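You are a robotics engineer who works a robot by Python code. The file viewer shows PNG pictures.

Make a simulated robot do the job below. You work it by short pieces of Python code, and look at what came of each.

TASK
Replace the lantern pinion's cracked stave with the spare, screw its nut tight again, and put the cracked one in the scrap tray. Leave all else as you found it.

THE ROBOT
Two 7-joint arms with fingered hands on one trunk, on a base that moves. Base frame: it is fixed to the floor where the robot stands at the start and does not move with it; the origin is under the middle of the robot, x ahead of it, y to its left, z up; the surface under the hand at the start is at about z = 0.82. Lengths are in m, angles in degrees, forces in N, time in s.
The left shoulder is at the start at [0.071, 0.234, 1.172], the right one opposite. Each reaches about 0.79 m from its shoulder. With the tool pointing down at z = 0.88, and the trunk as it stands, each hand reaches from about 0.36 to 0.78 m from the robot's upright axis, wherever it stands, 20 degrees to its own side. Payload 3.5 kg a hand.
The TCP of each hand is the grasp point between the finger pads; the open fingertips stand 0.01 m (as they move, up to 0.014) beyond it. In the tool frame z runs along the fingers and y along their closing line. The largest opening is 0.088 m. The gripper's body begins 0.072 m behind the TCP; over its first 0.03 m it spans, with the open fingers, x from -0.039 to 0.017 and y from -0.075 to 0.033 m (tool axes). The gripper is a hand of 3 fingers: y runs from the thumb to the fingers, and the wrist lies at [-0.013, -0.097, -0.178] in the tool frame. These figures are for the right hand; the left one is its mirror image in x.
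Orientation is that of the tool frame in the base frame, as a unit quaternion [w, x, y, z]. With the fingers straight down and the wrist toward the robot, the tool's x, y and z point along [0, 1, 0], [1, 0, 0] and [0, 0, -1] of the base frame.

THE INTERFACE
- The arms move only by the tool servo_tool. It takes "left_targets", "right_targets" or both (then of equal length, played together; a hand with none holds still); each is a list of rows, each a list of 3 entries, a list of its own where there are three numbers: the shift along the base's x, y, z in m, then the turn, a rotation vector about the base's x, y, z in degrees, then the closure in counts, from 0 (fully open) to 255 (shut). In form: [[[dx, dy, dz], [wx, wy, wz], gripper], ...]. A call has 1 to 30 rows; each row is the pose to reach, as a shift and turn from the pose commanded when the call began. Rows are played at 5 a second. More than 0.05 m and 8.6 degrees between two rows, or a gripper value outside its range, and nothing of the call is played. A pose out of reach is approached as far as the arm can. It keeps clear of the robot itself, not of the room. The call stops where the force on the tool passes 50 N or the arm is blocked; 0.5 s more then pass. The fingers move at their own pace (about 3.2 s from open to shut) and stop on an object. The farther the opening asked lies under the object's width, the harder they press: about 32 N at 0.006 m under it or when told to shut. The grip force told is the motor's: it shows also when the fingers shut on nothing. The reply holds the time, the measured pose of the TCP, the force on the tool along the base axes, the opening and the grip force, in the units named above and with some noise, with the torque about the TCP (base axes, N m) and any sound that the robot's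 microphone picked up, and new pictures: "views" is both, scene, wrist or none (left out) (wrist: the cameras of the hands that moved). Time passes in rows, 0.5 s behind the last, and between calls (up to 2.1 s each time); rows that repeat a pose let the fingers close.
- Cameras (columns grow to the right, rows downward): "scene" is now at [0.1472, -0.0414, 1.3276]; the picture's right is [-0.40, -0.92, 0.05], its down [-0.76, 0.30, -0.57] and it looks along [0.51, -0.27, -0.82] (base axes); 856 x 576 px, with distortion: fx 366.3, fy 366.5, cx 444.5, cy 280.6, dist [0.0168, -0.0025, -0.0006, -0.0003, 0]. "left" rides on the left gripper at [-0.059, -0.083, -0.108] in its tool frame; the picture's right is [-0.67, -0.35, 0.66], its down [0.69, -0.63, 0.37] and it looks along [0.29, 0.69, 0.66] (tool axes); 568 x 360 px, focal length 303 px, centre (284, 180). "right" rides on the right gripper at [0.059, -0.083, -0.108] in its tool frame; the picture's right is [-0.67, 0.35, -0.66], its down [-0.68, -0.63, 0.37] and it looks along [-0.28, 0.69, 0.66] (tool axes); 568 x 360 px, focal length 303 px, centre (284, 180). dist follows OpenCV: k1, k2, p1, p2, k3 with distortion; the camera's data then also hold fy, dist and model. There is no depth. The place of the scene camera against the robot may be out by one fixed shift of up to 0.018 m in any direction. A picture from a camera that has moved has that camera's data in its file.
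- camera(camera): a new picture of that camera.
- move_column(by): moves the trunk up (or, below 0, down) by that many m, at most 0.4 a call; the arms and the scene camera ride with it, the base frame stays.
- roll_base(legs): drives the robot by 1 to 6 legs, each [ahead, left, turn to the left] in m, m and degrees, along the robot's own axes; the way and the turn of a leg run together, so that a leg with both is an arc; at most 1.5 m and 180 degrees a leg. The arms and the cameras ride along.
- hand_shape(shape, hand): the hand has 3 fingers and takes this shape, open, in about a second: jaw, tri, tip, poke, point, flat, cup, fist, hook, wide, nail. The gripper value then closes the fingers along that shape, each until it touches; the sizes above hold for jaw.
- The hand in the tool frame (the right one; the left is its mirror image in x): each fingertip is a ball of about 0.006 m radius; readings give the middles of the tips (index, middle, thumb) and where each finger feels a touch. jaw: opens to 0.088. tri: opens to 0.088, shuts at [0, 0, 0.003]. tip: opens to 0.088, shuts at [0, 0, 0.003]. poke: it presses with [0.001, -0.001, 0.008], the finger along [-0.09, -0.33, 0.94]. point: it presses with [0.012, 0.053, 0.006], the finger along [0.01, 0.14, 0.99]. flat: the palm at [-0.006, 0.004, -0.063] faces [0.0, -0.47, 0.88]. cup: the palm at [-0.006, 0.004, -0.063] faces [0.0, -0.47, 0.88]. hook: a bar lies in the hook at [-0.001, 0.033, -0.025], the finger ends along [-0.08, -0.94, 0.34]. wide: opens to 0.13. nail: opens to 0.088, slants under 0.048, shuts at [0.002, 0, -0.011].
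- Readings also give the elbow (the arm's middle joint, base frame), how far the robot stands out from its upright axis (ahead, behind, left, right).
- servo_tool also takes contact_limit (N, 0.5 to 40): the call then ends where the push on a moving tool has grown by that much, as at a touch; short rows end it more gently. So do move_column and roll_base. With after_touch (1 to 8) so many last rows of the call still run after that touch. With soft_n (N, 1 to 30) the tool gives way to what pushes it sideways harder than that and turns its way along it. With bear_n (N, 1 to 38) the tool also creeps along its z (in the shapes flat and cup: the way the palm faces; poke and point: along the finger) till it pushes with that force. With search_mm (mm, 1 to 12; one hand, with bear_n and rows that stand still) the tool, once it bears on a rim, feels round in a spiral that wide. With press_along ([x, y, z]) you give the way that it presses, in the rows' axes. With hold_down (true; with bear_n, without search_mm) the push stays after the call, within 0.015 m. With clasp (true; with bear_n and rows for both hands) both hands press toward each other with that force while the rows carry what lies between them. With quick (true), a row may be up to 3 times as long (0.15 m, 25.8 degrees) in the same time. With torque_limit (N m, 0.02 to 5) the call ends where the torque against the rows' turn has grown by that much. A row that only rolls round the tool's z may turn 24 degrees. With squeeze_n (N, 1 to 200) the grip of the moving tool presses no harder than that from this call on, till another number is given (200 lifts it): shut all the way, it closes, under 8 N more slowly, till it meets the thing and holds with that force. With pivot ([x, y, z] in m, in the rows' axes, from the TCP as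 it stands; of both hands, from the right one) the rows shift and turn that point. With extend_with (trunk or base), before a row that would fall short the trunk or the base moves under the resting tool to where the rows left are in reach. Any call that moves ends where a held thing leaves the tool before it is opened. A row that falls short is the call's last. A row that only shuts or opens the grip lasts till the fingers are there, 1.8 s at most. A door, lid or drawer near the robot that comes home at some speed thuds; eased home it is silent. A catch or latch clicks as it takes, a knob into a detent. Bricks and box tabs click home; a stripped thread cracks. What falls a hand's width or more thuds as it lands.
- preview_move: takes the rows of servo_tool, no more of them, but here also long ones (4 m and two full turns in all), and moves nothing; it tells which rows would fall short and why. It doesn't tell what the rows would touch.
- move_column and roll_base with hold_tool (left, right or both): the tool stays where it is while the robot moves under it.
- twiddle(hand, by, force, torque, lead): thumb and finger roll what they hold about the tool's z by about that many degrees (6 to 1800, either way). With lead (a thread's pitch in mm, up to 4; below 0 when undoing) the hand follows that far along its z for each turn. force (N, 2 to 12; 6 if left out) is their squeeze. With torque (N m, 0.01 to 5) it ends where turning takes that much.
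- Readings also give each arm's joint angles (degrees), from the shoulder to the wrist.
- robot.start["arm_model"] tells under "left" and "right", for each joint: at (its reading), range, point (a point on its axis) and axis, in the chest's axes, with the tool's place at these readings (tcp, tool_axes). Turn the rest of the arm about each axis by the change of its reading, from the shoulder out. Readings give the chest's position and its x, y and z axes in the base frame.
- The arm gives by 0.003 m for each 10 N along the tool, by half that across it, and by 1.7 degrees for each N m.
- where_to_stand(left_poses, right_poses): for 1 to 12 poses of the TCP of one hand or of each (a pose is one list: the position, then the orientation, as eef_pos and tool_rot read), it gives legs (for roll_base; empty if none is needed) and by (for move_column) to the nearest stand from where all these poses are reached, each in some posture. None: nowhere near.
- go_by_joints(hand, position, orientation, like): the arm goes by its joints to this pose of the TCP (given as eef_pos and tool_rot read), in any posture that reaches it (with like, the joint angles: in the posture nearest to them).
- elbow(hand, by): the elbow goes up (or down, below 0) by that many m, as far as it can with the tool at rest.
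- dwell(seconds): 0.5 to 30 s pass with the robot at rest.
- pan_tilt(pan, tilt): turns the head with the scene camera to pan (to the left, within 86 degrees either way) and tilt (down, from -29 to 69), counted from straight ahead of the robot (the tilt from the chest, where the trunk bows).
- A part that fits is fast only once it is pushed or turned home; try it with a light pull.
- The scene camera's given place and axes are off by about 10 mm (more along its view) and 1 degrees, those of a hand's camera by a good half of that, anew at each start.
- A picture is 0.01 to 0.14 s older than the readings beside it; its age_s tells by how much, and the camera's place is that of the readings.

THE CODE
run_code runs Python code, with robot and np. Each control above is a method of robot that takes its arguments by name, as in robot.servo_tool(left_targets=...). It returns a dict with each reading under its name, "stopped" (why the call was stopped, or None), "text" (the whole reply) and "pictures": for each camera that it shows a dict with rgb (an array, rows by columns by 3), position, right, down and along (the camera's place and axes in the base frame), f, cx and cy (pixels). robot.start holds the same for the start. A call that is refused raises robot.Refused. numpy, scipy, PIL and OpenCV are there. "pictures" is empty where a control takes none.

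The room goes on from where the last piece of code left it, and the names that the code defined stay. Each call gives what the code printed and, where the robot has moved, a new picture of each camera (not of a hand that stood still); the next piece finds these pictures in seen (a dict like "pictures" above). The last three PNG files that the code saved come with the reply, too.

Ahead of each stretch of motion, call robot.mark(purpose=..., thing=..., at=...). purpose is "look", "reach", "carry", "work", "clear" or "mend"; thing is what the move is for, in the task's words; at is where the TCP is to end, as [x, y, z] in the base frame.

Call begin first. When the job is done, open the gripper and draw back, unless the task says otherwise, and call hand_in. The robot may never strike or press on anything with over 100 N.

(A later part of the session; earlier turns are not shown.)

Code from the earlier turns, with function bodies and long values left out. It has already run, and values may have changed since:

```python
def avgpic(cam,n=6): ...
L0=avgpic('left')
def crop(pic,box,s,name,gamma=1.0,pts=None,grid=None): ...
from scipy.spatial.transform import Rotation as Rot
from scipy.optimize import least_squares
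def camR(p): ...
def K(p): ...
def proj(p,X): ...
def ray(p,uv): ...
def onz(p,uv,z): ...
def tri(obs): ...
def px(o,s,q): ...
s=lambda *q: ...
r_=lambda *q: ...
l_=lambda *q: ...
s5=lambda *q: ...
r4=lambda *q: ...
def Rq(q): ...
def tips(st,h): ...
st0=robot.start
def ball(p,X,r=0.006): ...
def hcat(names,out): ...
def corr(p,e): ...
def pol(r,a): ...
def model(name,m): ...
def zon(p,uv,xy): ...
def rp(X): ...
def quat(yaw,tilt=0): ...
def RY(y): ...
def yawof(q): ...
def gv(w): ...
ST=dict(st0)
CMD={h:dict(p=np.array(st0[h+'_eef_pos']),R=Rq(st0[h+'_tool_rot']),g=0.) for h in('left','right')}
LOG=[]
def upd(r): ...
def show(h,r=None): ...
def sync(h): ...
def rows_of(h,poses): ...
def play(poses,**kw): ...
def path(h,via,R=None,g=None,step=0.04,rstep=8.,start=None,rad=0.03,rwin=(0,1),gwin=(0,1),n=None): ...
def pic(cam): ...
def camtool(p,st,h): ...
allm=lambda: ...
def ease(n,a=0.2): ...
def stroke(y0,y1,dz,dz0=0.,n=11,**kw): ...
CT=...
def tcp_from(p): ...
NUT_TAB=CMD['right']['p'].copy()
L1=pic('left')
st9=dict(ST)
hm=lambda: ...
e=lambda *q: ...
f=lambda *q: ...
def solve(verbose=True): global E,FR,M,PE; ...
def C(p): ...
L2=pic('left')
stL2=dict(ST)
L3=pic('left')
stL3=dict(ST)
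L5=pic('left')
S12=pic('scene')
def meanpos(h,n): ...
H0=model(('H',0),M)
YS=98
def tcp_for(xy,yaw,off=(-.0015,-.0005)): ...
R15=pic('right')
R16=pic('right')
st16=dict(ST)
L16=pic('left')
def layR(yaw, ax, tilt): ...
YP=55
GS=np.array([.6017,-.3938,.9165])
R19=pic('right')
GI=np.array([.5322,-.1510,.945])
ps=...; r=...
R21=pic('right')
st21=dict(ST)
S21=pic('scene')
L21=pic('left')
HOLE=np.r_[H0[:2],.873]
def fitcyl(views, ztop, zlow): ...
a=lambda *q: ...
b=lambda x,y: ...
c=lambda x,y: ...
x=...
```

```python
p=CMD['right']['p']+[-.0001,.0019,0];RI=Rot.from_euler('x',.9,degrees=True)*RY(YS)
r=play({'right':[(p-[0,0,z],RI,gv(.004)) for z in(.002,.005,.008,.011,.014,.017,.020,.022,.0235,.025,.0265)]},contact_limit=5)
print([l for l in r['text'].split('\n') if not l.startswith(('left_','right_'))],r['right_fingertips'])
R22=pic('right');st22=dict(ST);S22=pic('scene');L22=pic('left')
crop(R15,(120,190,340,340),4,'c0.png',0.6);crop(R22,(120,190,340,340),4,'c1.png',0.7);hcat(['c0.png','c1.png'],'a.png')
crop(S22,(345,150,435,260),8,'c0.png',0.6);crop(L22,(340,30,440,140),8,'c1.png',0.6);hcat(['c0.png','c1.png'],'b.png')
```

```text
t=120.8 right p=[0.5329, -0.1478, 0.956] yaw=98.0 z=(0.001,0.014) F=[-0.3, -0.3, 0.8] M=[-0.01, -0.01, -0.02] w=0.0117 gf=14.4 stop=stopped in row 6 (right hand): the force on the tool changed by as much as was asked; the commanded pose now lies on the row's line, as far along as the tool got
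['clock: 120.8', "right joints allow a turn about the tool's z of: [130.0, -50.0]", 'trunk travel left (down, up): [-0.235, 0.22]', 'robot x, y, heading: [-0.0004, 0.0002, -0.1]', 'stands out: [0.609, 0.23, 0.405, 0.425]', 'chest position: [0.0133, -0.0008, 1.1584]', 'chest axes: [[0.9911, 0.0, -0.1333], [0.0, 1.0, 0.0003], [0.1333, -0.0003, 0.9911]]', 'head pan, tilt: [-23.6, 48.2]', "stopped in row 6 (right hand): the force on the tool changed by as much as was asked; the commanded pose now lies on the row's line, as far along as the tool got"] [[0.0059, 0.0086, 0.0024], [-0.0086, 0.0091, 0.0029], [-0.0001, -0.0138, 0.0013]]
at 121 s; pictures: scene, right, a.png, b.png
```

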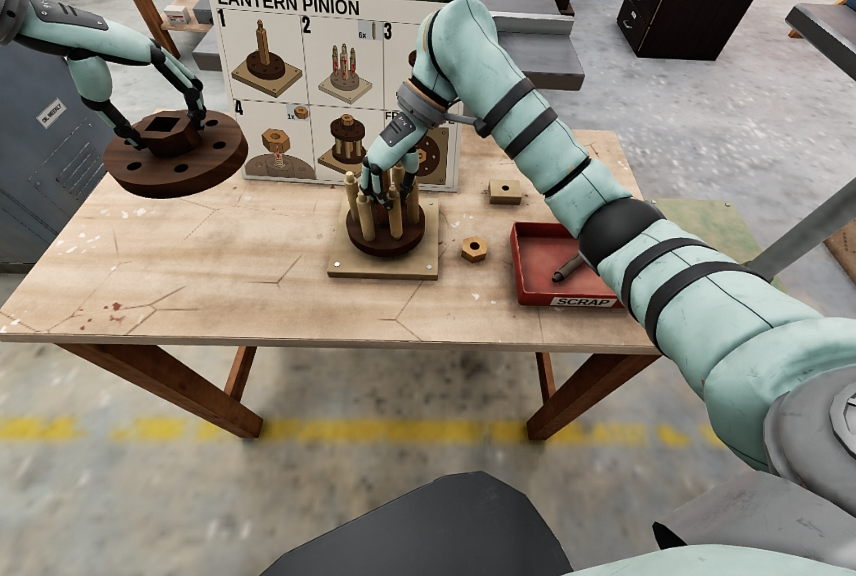

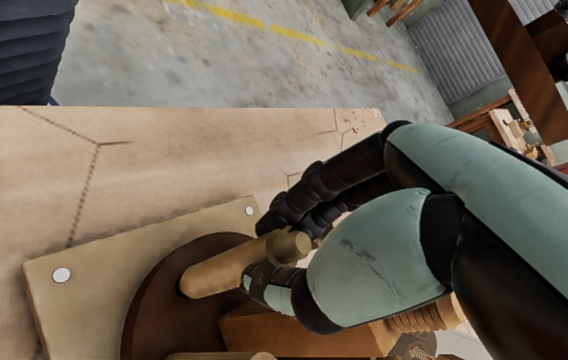

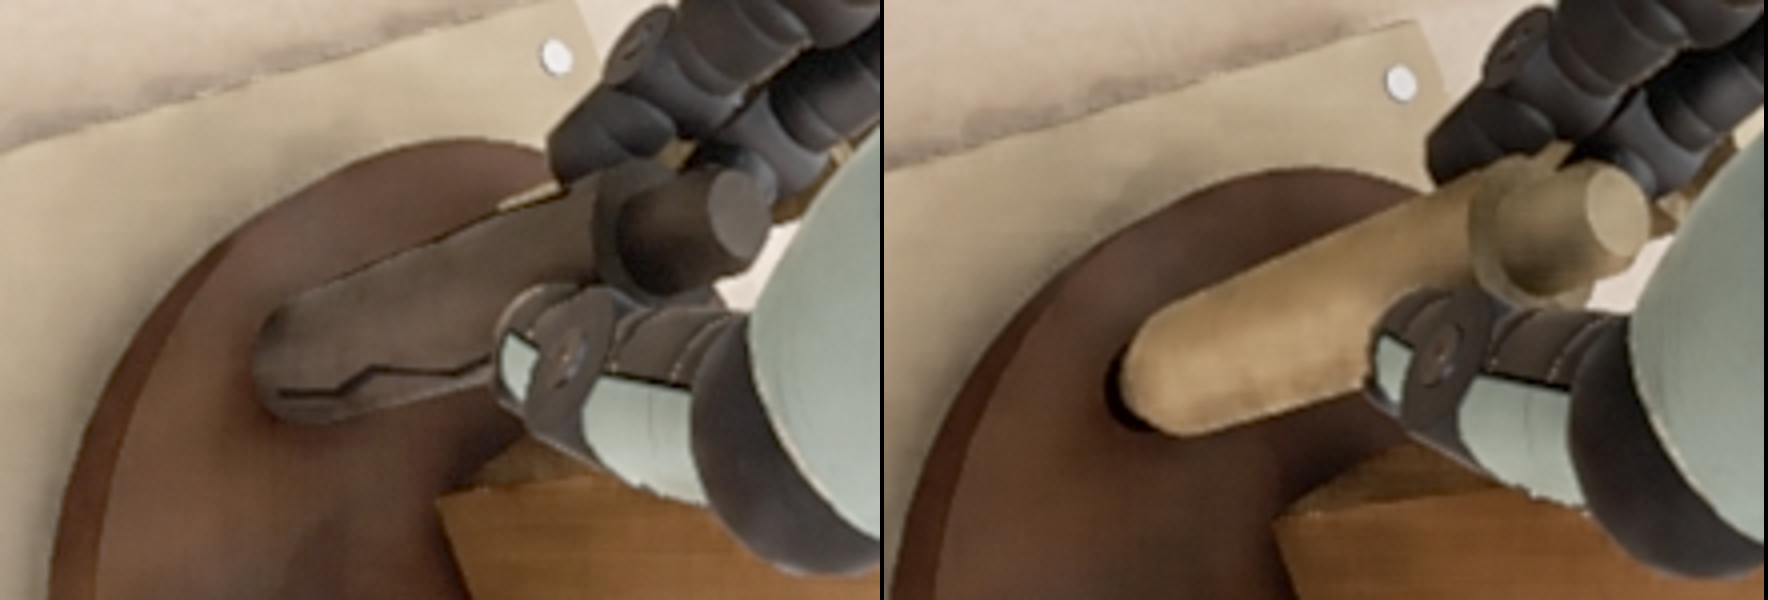

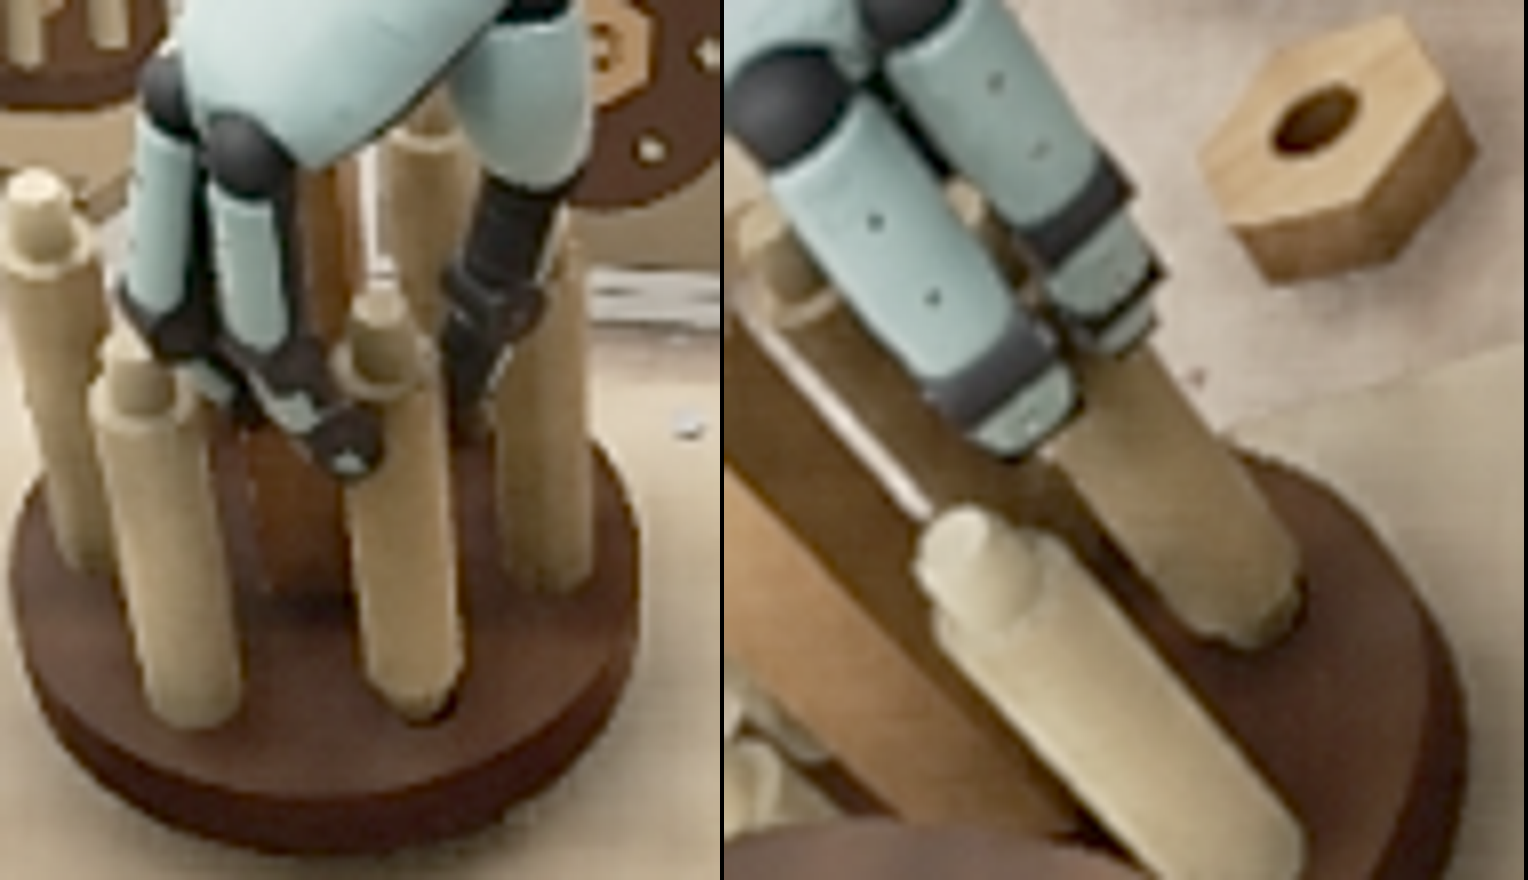

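```python
x=fitcyl([(S22,a(423,698),[a(348,500),a(362,660),a(447,450),a(464,650)],a(381,303)),
(L22,b(1265,611),[b(1155,355),b(1292,542),b(1065,470),b(1175,620)],None),
(R22,c(1143,388),[c(1180,300),c(1430,190),c(1200,434),c(1355,390)],c(1615,211))],.977,.873)
print(x,'foot off',x[:2]-HOLE[:2],'top off',x[2:4]-HOLE[:2],tcp_from(R22))
```

```text
res [ 0.05 -0.42  0.19 -0.01  0.75 -0.06 -0.25  0.01 -0.93 -0.03  0.04  0.71  0.42  0.13 -0.47 -0.38 -0.1   0.32  0.26]
[ 0.5346 -0.1491  0.5332 -0.1487  0.9772  0.0096] foot off [0.0007 0.0014] top off [-0.0007  0.0018] (array([ 0.5329, -0.1477,  0.9551]), np.float64(97.93), array([ 0.0009,  0.0131, -0.9999]))
at 121 s; pictures: none, as the robot has not moved
```

```python
robot.mark(purpose='work',thing='spare stave',at=[.5326,-.1492,.945])
CMD['right']['R']=RI;CMD['right']['p']=np.array([.5329,-.1478,.9555])
p=CMD['right']['p']+[-.0002,-.0014,0];RI=Rot.from_euler('y',.35,degrees=True)*RI
r=play({'right':[(p-[0,0,z],RI,gv(.004)) for z in(-.0005,0,.001,.003,.0055,.008,.010,.012,.0135,.015,.0165)]},contact_limit=7)
print([l for l in r['text'].split('\n') if not l.startswith(('left_','right_'))],r['right_fingertips'])
R23=pic('right');st23=dict(ST);S23=pic('scene');L23=pic('left')
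crop(R15,(120,190,340,340),4,'c0.png',0.6);crop(R23,(120,190,340,340),4,'c1.png',0.7);hcat(['c0.png','c1.png'],'a.png')
crop(S23,(345,150,435,260),8,'c0.png',0.6);crop(L23,(340,30,440,140),8,'c1.png',0.6);hcat(['c0.png','c1.png'],'b.png')
```

```text
t=123.9 right p=[0.5308, -0.1509, 0.9438] yaw=98.1 z=(-0.007,0.020) F=[-0.1, -0.4, 1.7] M=[0.01, -0.01, 0.0] w=0.0109 gf=16.1 stop=stopped in row 11 (right hand): the force on the tool changed by as much as was asked; the commanded pose now lies on the row's line, as far along as the tool got
['clock: 123.9', "right joints allow a turn about the tool's z of: [130.0, -50.0]", 'trunk travel left (down, up): [-0.235, 0.22]', 'robot x, y, heading: [-0.0004, 0.0002, -0.1]', 'stands out: [0.61, 0.23, 0.405, 0.424]', 'chest position: [0.0135, -0.0007, 1.157]', 'chest axes: [[0.9912, 0.0, -0.1323], [0.0, 1.0, 0.0001], [0.1323, -0.0001, 0.9912]]', 'head pan, tilt: [-23.6, 48.2]', "stopped in row 11 (right hand): the force on the tool changed by as much as was asked; the commanded pose now lies on the row's line, as far along as the tool got"] [[0.0038, 0.0099, 0.0035], [-0.0086, 0.0091, 0.0029], [-0.0001, -0.0138, 0.0013]]
at 124 s; pictures: scene, right, a.png, b.png
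```

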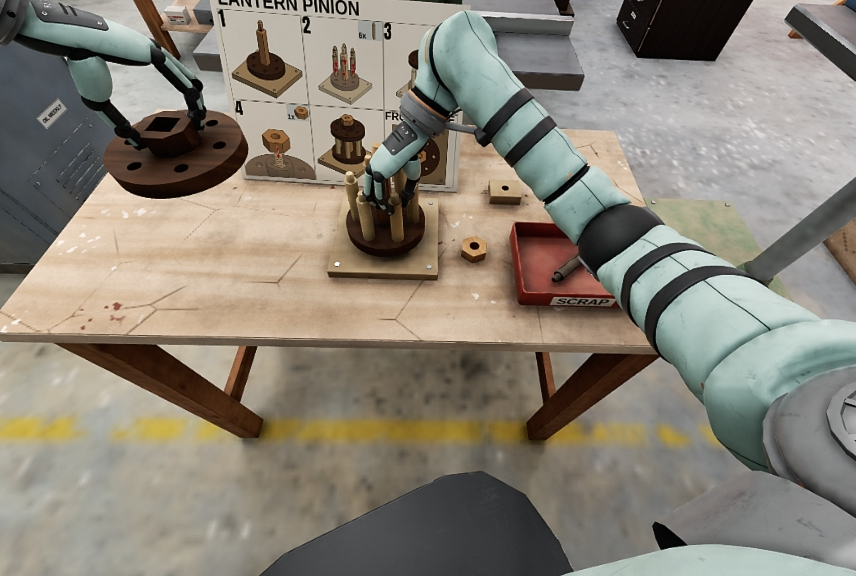

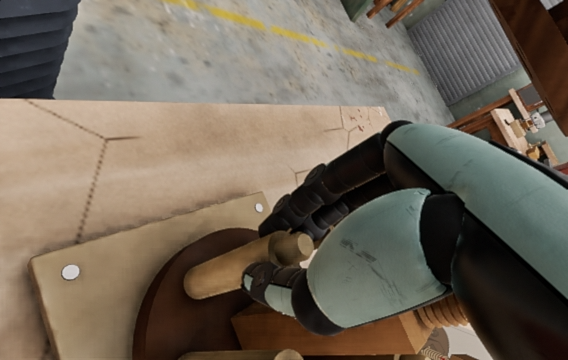

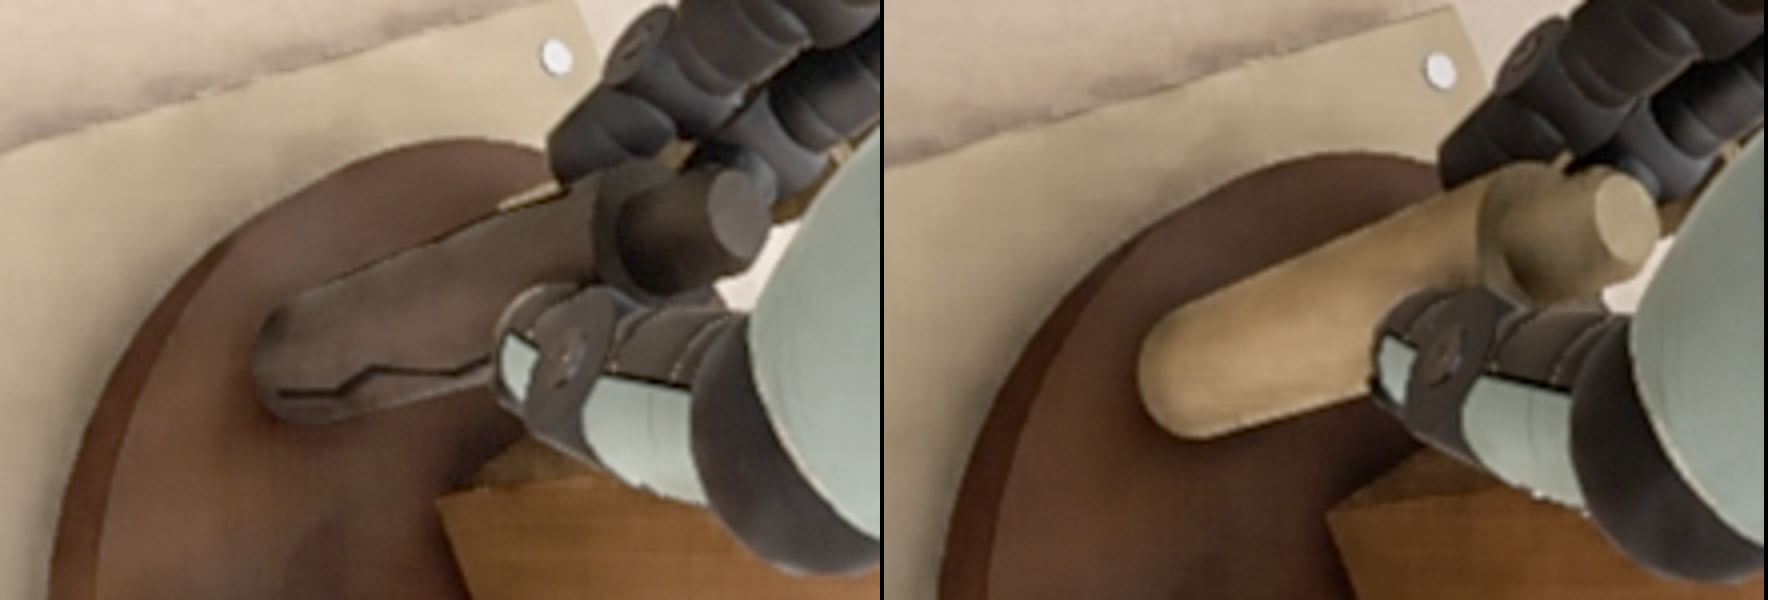

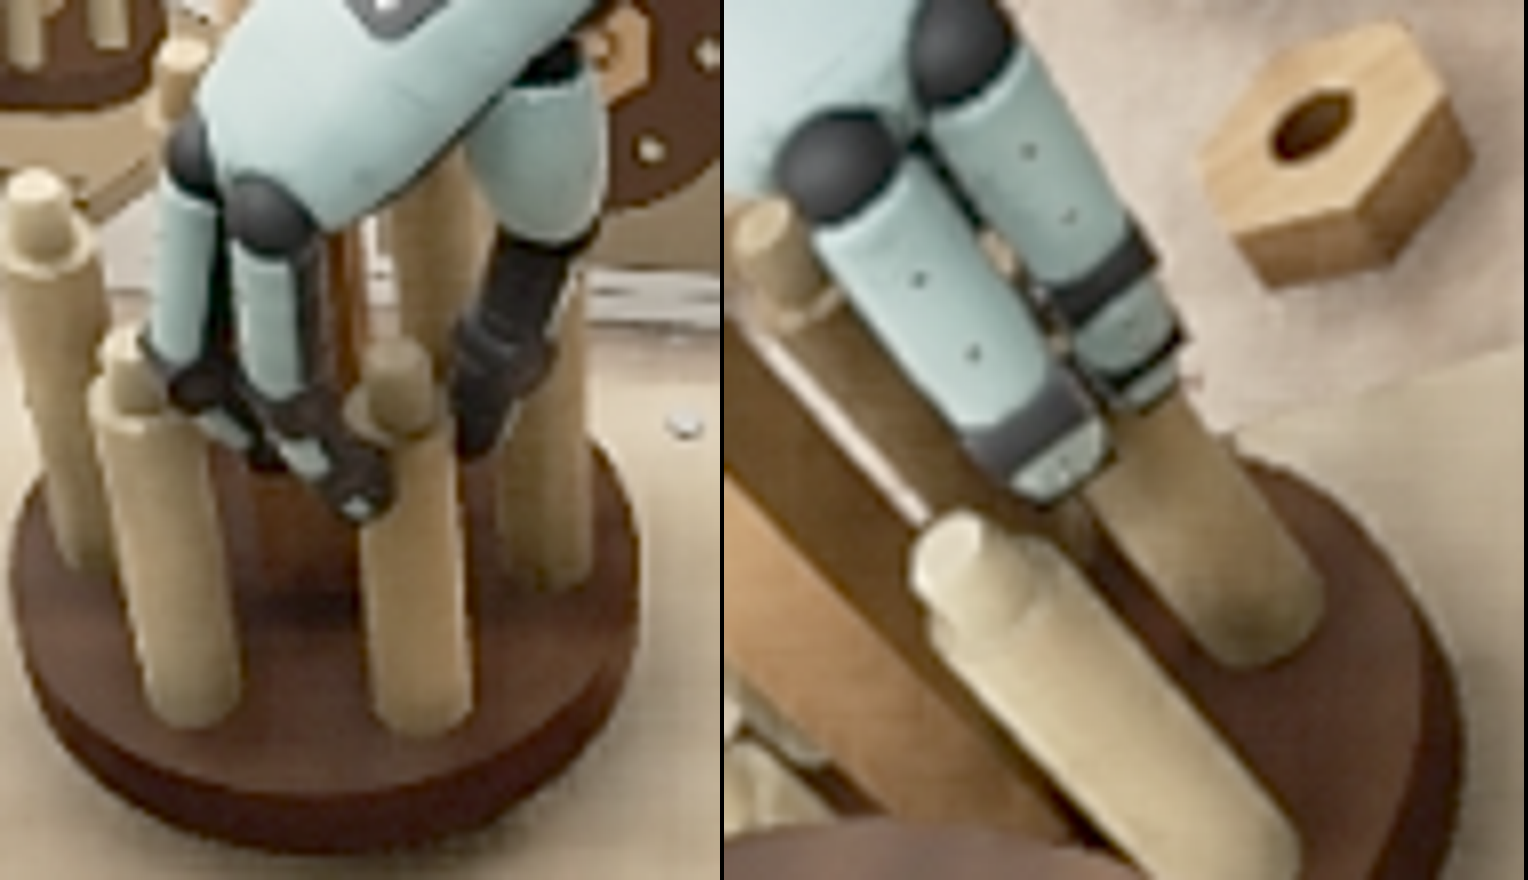

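```python
CMD['right']['p']=(np.array(ST['right_eef_pos'])+tcp_from(R23)[0])/2;print(CMD['right']['p'])
p=CMD['right']['p'].copy();Rc_=CMD['right']['R']
HOV=NUT_TAB+[0,0,.04]
robot.mark(purpose='clear',thing='spare stave',at=list(HOV))
s0=(p,Rc_,gv(.033))
ps=[s0]+path('right',[p+[0,0,.055],[.485,-.21,1.0],[HOV[0]-.005,HOV[1],.96],HOV],RY(70),gv(.058),start=s0,rad=.025,step=.032,rwin=(.25,.9),gwin=(.3,.9))
pv=robot.preview_move(right_targets=rows_of('right',ps))['text'];print(pv,len(ps))
r=play({'right':ps},squeeze_n=200)
R24=pic('right');st24=dict(ST);S24=pic('scene');L24=pic('left')
tops=lambda:hm()[:6]-[0,0,.005]
crop(S12,(335,135,435,255),7,'c0.png',0.7);crop(S24,(335,135,435,255),7,'c1.png',0.7,proj(C(S24),tops()));hcat(['c0.png','c1.png'],'a.png')
crop(L5,(295,40,455,160),5,'c0.png',0.7);crop(L24,(295,40,455,160),5,'c1.png',0.7,proj(C(L24),tops()));hcat(['c0.png','c1.png'],'b.png')
crop(L24,(238,130,568,360),4,'c.png',0.6)
print(np.array([l['left_eef_pos'] for l in LOG[-16:]]).mean(0),CMD['left']['p'])
```

```text
[ 0.5309 -0.1499  0.9444]
every row is in reach
right fingertips at the last pose, as now bent (base frame): [[0.495, -0.263, 0.869], [0.507, -0.268, 0.871], [0.49, -0.287, 0.871]] 12
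t=127.7 right p=[0.4944, -0.275, 0.8731] yaw=69.7 z=(-0.005,-0.005) F=[-0.7, 0.2, 0.3] M=[0.04, -0.02, -0.01] w=0.0573 gf=0.1 stop=None
[0.5721 0.0576 1.0833] [0.575 0.07  1.085]
at 128 s; pictures: scene, right, a.png, b.png, c.png
```

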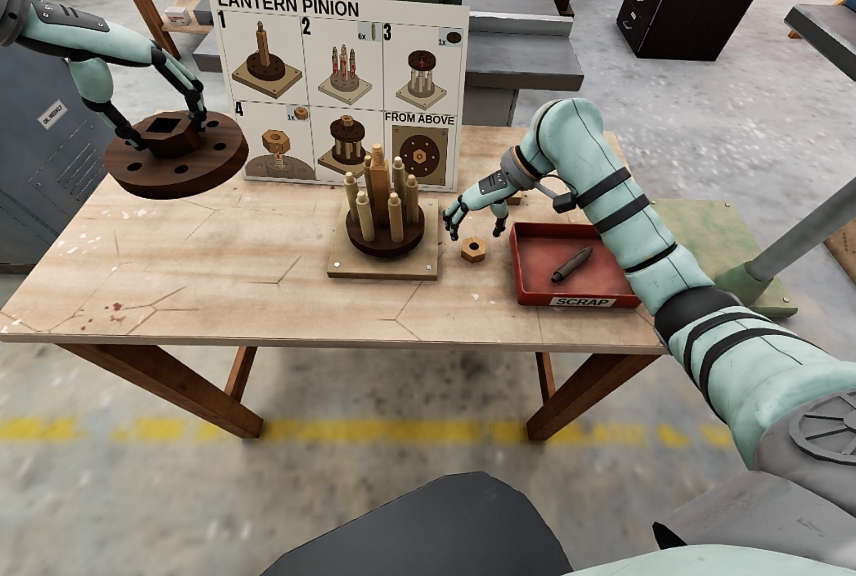

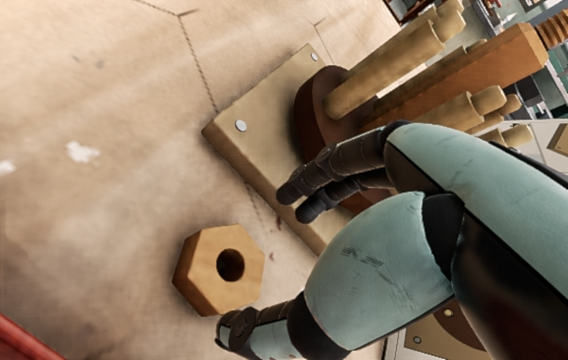

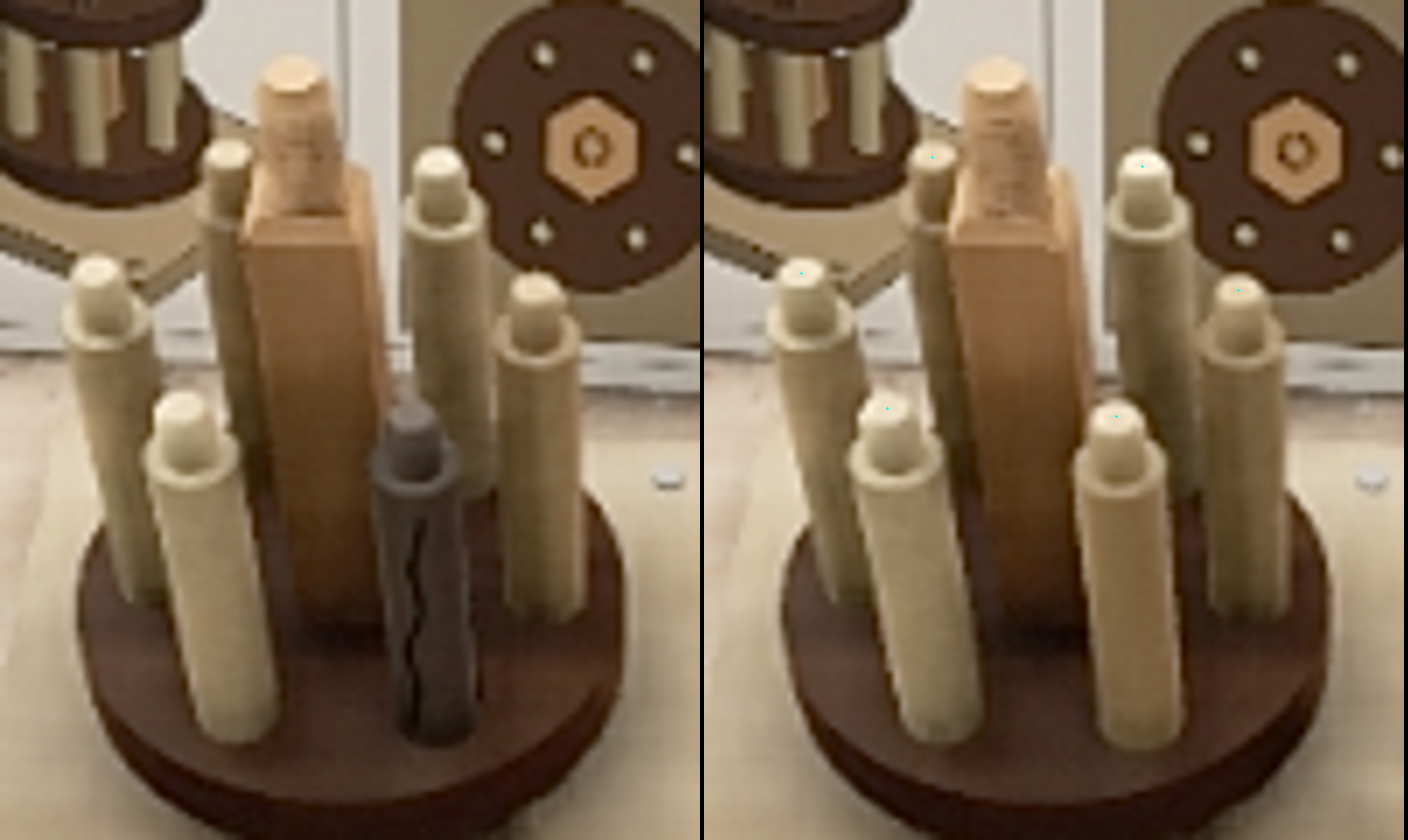

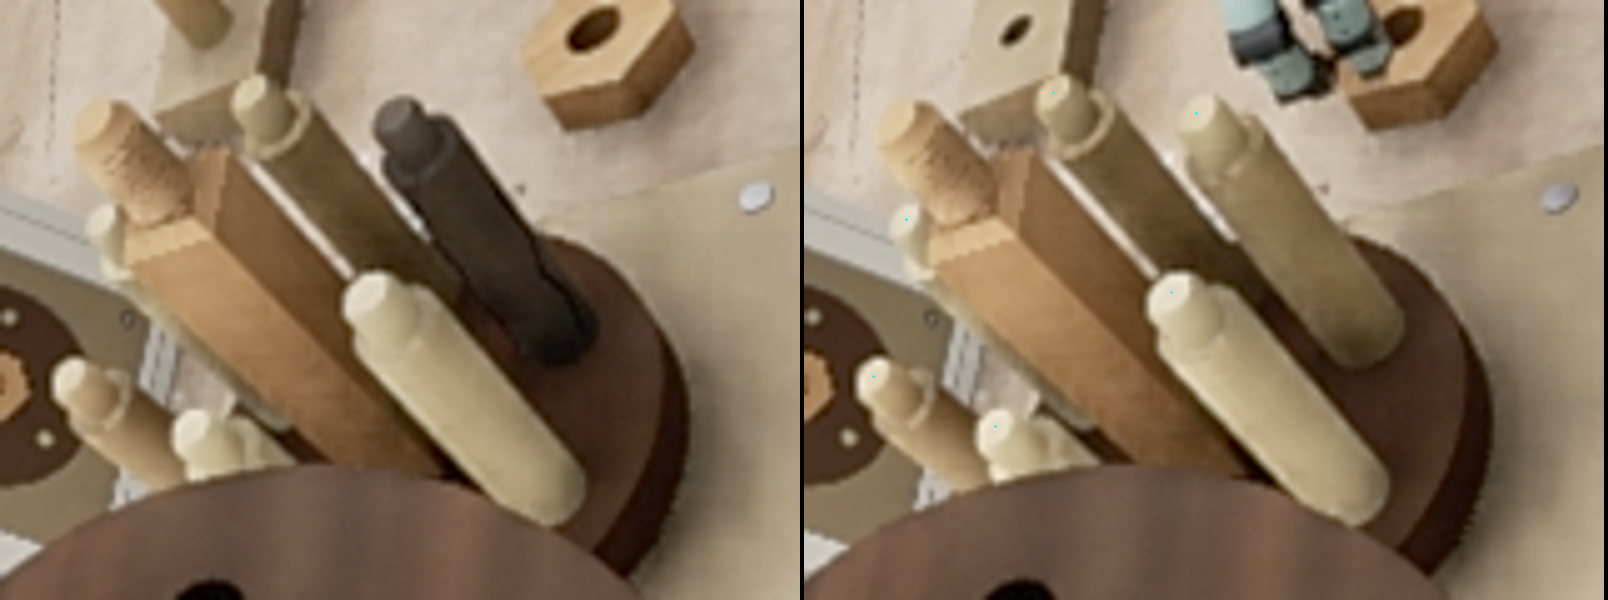

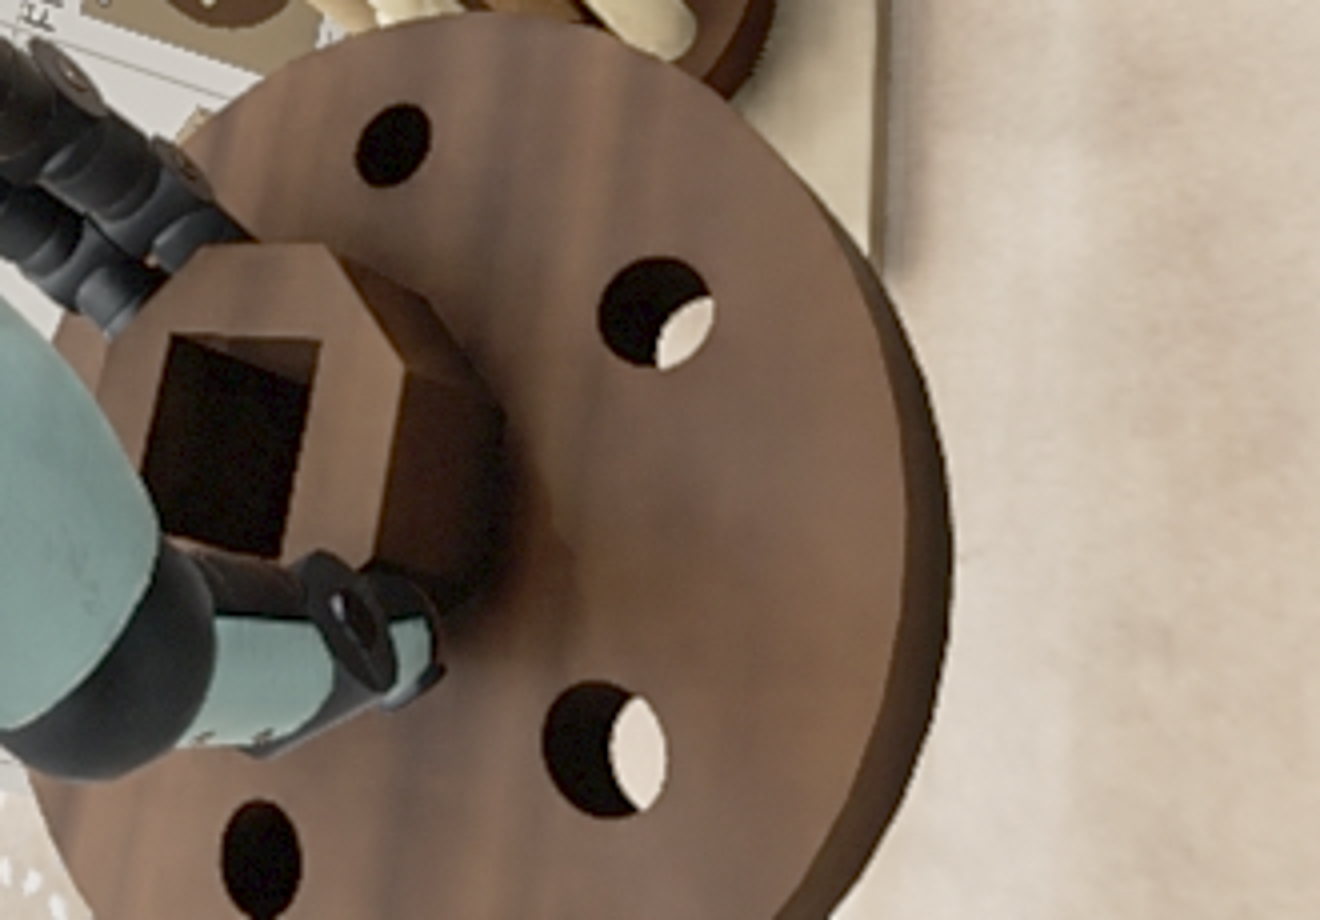

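```python
from scipy.ndimage import map_coordinates,gaussian_filter
def pj(q,X):
    Y=(X-q['position'])@camR(q).T;return np.array([q['cx'],q['cy']])+q['f']*Y[:,:2]/Y[:,2:]
def edge_search(img,uv,nrm,w=3.,sign=0):
    t=np.arange(-w,w+.01,.125);P=uv[:,None,:]+t[None,:,None]*nrm[:,None,:]
    v=map_coordinates(img,[P[...,1],P[...,0]],order=3,mode='nearest');g=np.gradient(v,t,axis=1)
    g=np.abs(g) if sign==0 else sign*g
    k=g.argmax(1);ok=(k>0)&(k<len(t)-1)&(uv[:,1]<img.shape[0]-4)&(uv[:,1]>3)&(uv[:,0]<img.shape[1]-4)
    return uv+t[k][:,None]*nrm,g.max(1)*ok
def circ(c,r,angs): return np.array([c+pol(r,a) for a in angs])
def fitdisc(p,init,holes=(0,1,4,5),rim=(90,265),free=False,q=None,out=None):
    q=q or C(p);img=gaussian_filter(p['rgb'].astype(float).mean(2),.6)
    def T(x,P): return Rot.from_rotvec(x[3:6],degrees=True).apply(P)+x[:3]/1000
    hp=lambda i:pol(M['rh'],M['ph']+60*i)
    x0=np.r_[(q['position']+camR(q).T@np.array([.02,.03,.15]))*1000,0,0,0]
    x=least_squares(lambda x:np.r_[(pj(q,T(x,np.array([hp(i) for i in init])))-np.array(list(init.values()))).ravel(),x[3:5]*.1],x0).x
    x=np.r_[x,DR]
    def curves(x,e=0.,da=0.):
        return [circ(hp(i),x[6]/1000+e,np.arange(0,360,15)+da) for i in holes]+[circ(np.zeros(3),x[7]/1000+e,np.arange(*rim,2.5)+da)]
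    for it in range(3):
        U=pj(q,T(x,np.vstack(curves(x))));V=pj(q,T(x,np.vstack(curves(x,0,.5))))-U;W=pj(q,T(x,np.vstack(curves(x,.001))))-U
        N=np.c_[V[:,1],-V[:,0]];N/=np.linalg.norm(N,axis=1)[:,None];N*=np.sign((N*W).sum(1))[:,None]
        Eo,g=edge_search(img,U,N,[3,2,1.5][it]);ok=g>2.5
        def res(y): return np.r_[((pj(q,T(y,np.vstack(curves(y))))-Eo)*N).sum(1)[ok],(y[6:]-DR)*(.01 if free else 300)]
        so=least_squares(res,x,loss='cauchy',f_scale=.3);x=so.x
    if out: crop(p,(238,110,568,360),4,out,0.6,pj(q,T(x,np.vstack(curves(x)))))
    Rw=Rot.from_rotvec(x[3:6],degrees=True)
    print(x.round(2),'n',ok.sum(),'mad',np.median(np.abs(so.fun)).round(2))
    return x,(camR(q)@(x[:3]/1000-q['position']),Rot.from_matrix(camR(q))*Rw)
DR=np.array([7.,65.8])
a=lambda *q:px((238,130),4,q);a1=lambda *q:px((238,150),4,q)
x1,_=fitdisc(L1,{0:a1(822,317),1:a1(576,165),5:a1(794,668),4:a1(490,762)},holes=(0,1,2,5),rim=(120,320),free=True)
I={1:a(385,150),0:a(647,303),5:a(607,738),4:a(265,862)}
x3,_=fitdisc(L3,{1:a(383,145),0:a(648,298),5:a(611,734),4:a(271,861)},free=True)
DR=(x1[6:]+x3[6:])/2
x2,d2=fitdisc(L2,I)
x3,d3=fitdisc(L3,{1:a(383,145),0:a(648,298),5:a(611,734),4:a(271,861)})
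I={1:a(393,145),0:a(656,312),5:a(604,750),4:a(261,860)}
x24,d24=fitdisc(L24,I,out='a.png')
print(np.array([l['left_eef_pos'] for l in LOG[-14:]]).mean(0),np.array([l['left_tool_rot'] for l in LOG[-14:]]).mean(0),np.roll(CMD['left']['R'].as_quat(),1))
```

```text
[ 579.54 -145.08  969.77    0.07   -0.24    0.05    6.46   65.68] n 161 mad 0.12
[ 579.4  -144.21  974.77   -0.81    0.58   -0.05    6.45   65.66] n 143 mad 0.12
[ 578.36 -145.22  968.79   -0.19   -0.02    1.87    6.46   65.67] n 140 mad 0.12
[ 579.41 -144.21  974.77   -0.81    0.6    -0.05    6.46   65.67] n 143 mad 0.12
[ 574.02   71.72 1070.04   -0.64    1.02   -2.16    6.46   65.67] n 139 mad 0.12
[0.5718 0.071  1.0871] [0.0011 0.985  0.171  0.0003] [0.     0.9853 0.1711 0.    ]
at 128 s; pictures: a.png
```

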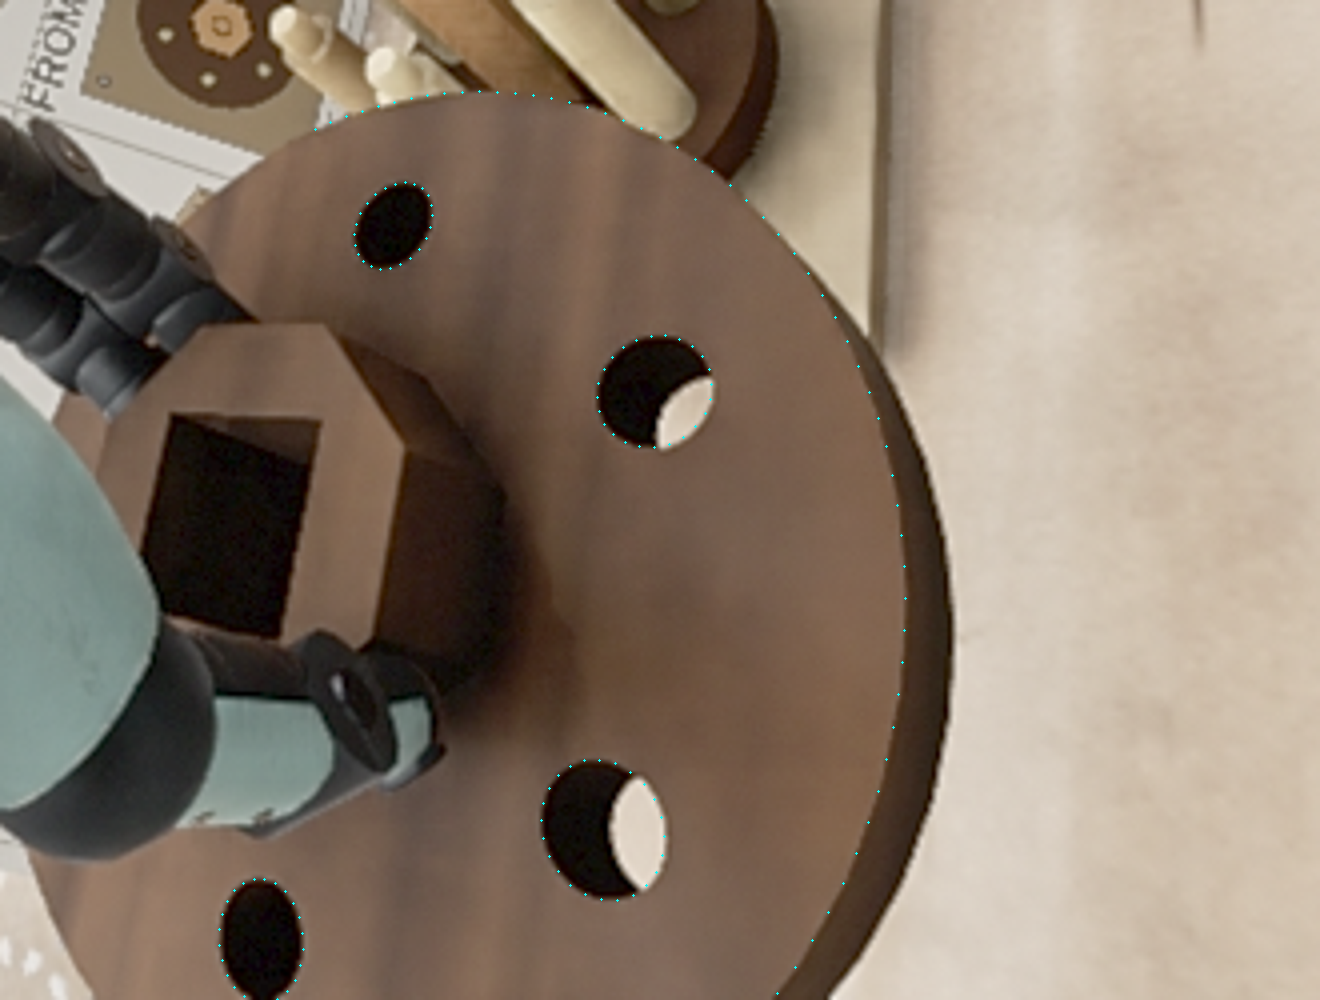

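```python
pairs=[(L0,st0),(L1,st9),(L2,stL2),(L3,stL3),(L16,st16),(L21,st21),(L22,st22),(L23,st23),(L24,st24)]
ct=[camtool(p,s_,'left') for p,s_ in pairs];print(np.array([c[0] for c in ct]))
CT['left']=(np.mean([c[0] for c in ct],0),np.mean([c[1] for c in ct],0))
def toolpose(p):
    t,A=CT[p['cam']];R=Rot.from_matrix(camR(p).T@A);return p['position']-R.apply(t),R
tp,tR=toolpose(L24)
dT=tR.inv().apply(x24[:3]/1000-tp);dRt=tR.inv()*Rot.from_rotvec(x24[3:6],degrees=True);print(dT)
RLD=dRt.inv()
AXD=np.array([.5793,-.1450,.9693]);SEAT=AXD-RLD.apply(dT);print(SEAT)
CMD['left']['p']=np.array([l['left_eef_pos'] for l in LOG[-14:]]).mean(0);CMD['left']['R']=Rot.concatenate([Rq(l['left_tool_rot']) for l in LOG[-14:]]).mean()
robot.mark(purpose='carry',thing='top disc of the lantern pinion',at=list(SEAT))
ps=path('left',[SEAT+[0,0,.098],SEAT+[0,0,.070]],RLD,rad=.02,step=.03)
r=play({'left':ps})
L25=pic('left');S25=pic('scene');R25=pic('right')
x25,d25=fitdisc(L25,I)
crop(L25,(238,110,568,360),4,'a.png',0.6,proj(C(L25),hm()[6:]))
crop(S25,(320,80,450,240),7,'b.png',0.6)
```

```text
[[-0.0592 -0.0832 -0.1077]
 [-0.0572 -0.0827 -0.1085]
 [-0.0596 -0.0834 -0.1077]
 [-0.0593 -0.0823 -0.1071]
 [-0.058  -0.0821 -0.108 ]
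 [-0.0578 -0.0821 -0.1081]
 [-0.0594 -0.0831 -0.1066]
 [-0.0594 -0.0835 -0.1079]
 [-0.0592 -0.082  -0.1071]]
[ 0.0023 -0.0008  0.0164]
[ 0.5772 -0.1468  0.9857]
t=130.1 left p=[0.5765, -0.1469, 1.0548] yaw=-68.2 z=(0.019,0.008) F=[-0.3, -0.2, -2.1] M=[-0.02, 0.02, 0.01] w=0.0338 gf=30.5 stop=None
[ 577.74 -146.07 1039.75   -0.21   -0.06    0.62    6.46   65.67] n 143 mad 0.12
at 130 s; pictures: scene, left, a.png, b.png
```

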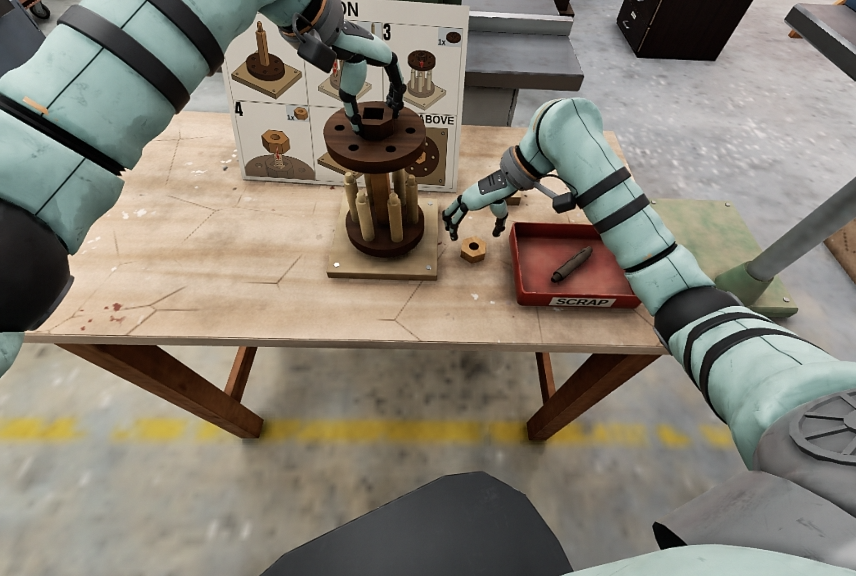

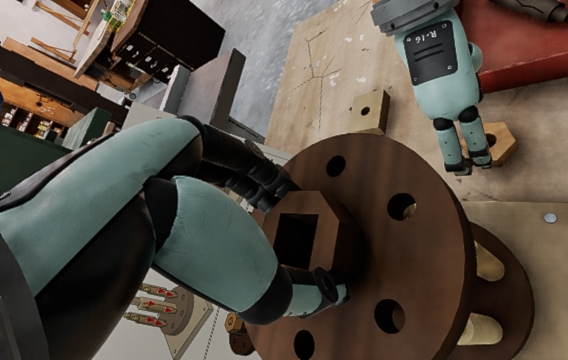

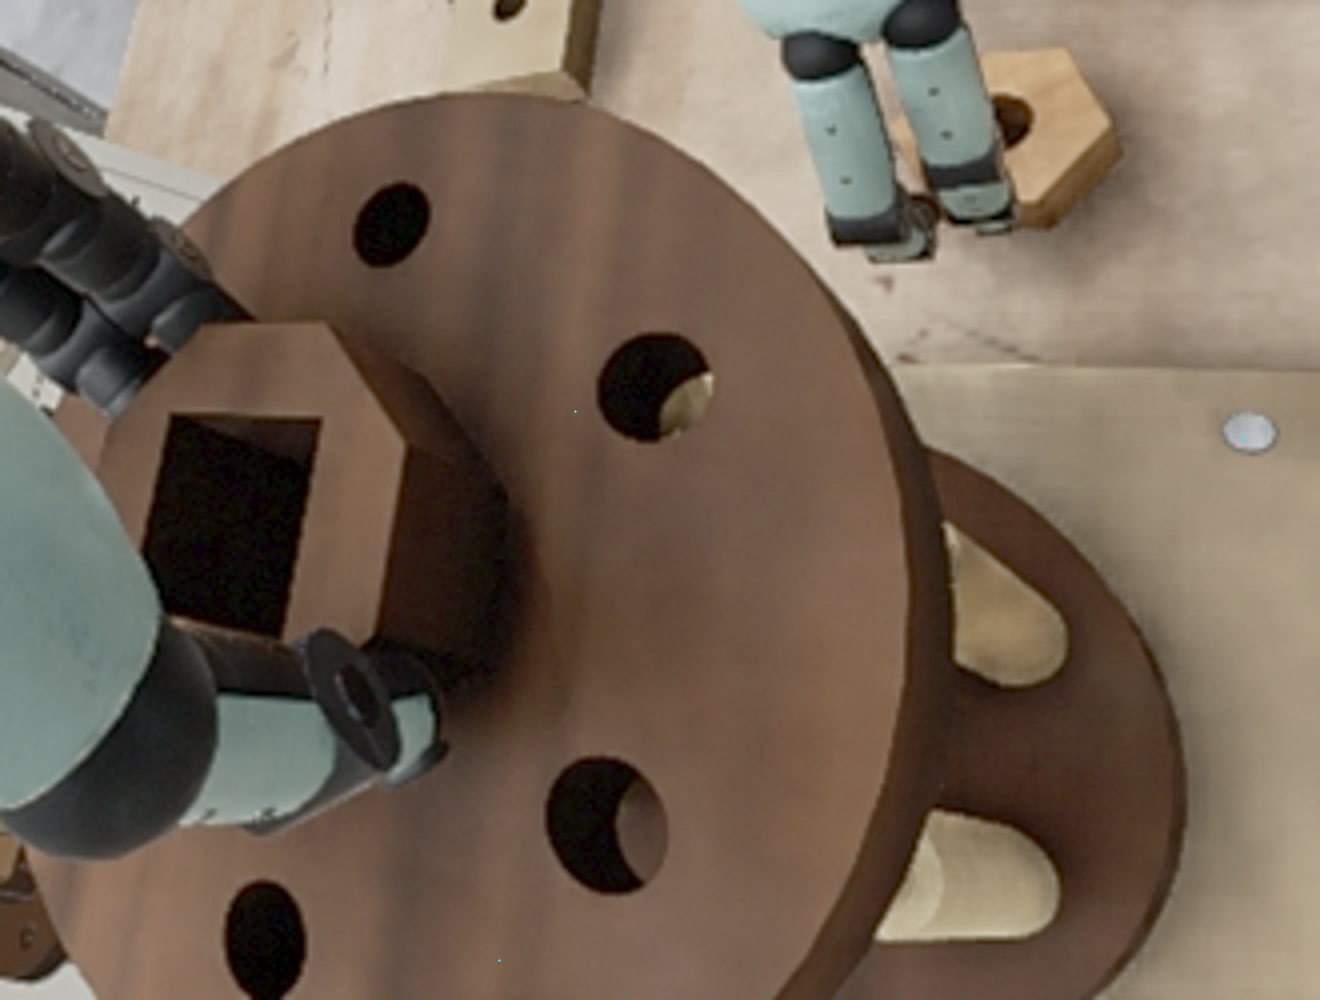

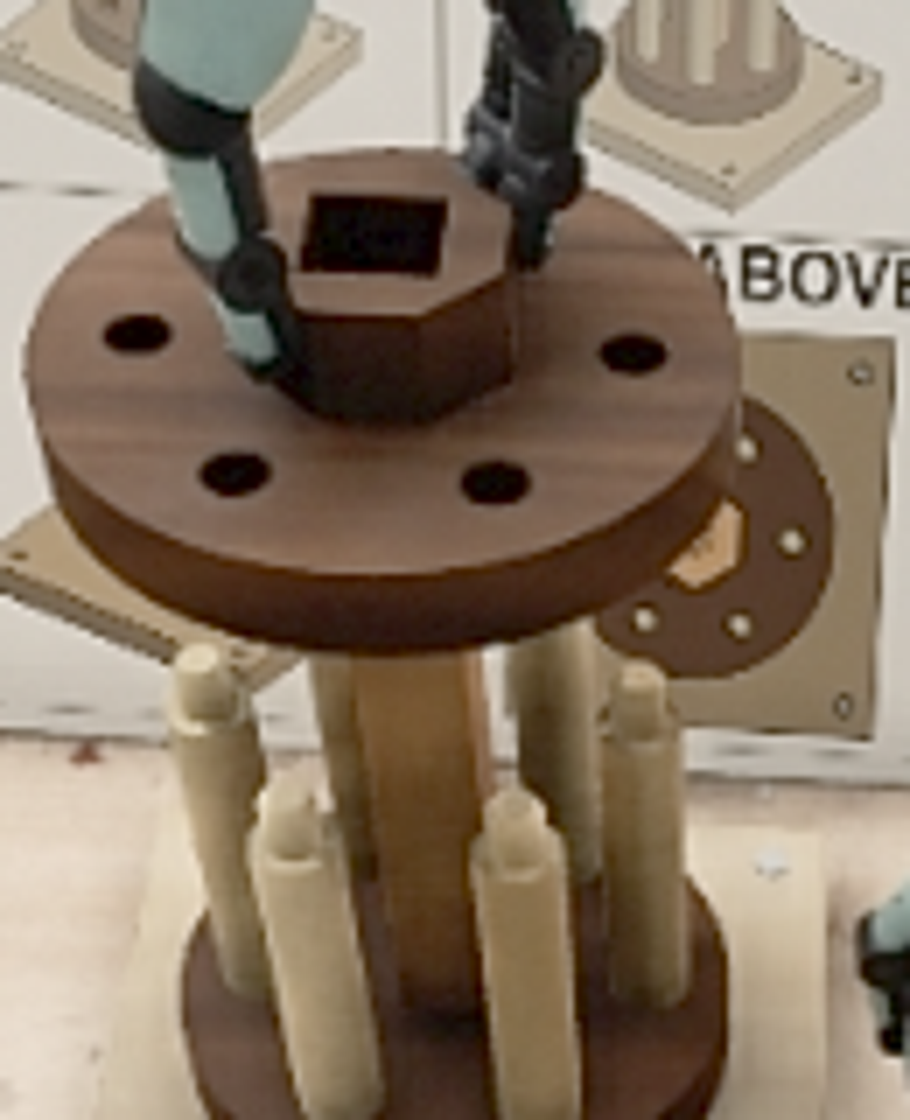

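```python
b=lambda *q:px((320,80),7,q)
print([onz(C(S25),b(*q),1.0395)[:2]-model(('H',i),M)[:2] for i,q in[(4,(137,334)),(5,(235,474)),(0,(495,484)),(1,(633,354))]])
print([onz(C(S25),b(*q),.9643)[:2]-model(('H',i),M)[:2] for i,q in[(4,(199,657)),(1,(639,674))]])
SEAT=SEAT+[.0009,.0007,0];RLD=Rot.from_euler('z',-.5,degrees=True)*RLD
r=play({'left':[(SEAT+[0,0,z],RLD,gv(.028)) for z in(.064,.056,.048,.040,.035,.031,.026,.020,.0155)]},contact_limit=6)
L26=pic('left');S26=pic('scene');R26=pic('right')
x26,d26=fitdisc(L26,I)
crop(L26,(238,110,568,360),4,'a.png',0.6,proj(C(L26),np.vstack([hm()[6:],FR['stud']])))
crop(R26,(380,0,568,160),6,'b.png',0.6)
```

```text
[array([-0.0013, -0.0011]), array([-0.0016, -0.0013]), array([-0.0013, -0.0015]), array([-0.0004, -0.0014])]
[array([ 0.0004, -0.0002]), array([ 0.0004, -0.0008])]
t=132.8 left p=[0.5781, -0.1467, 1.0005] yaw=-68.7 z=(0.017,0.007) F=[0.0, 0.7, -1.7] M=[0.03, 0.01, -0.03] w=0.0338 gf=30.8 stop=None
[ 580.26 -144.76  984.57   -0.34    0.57    0.16    6.46   65.67] n 144 mad 0.12
at 133 s; pictures: scene, left, a.png, b.png
```

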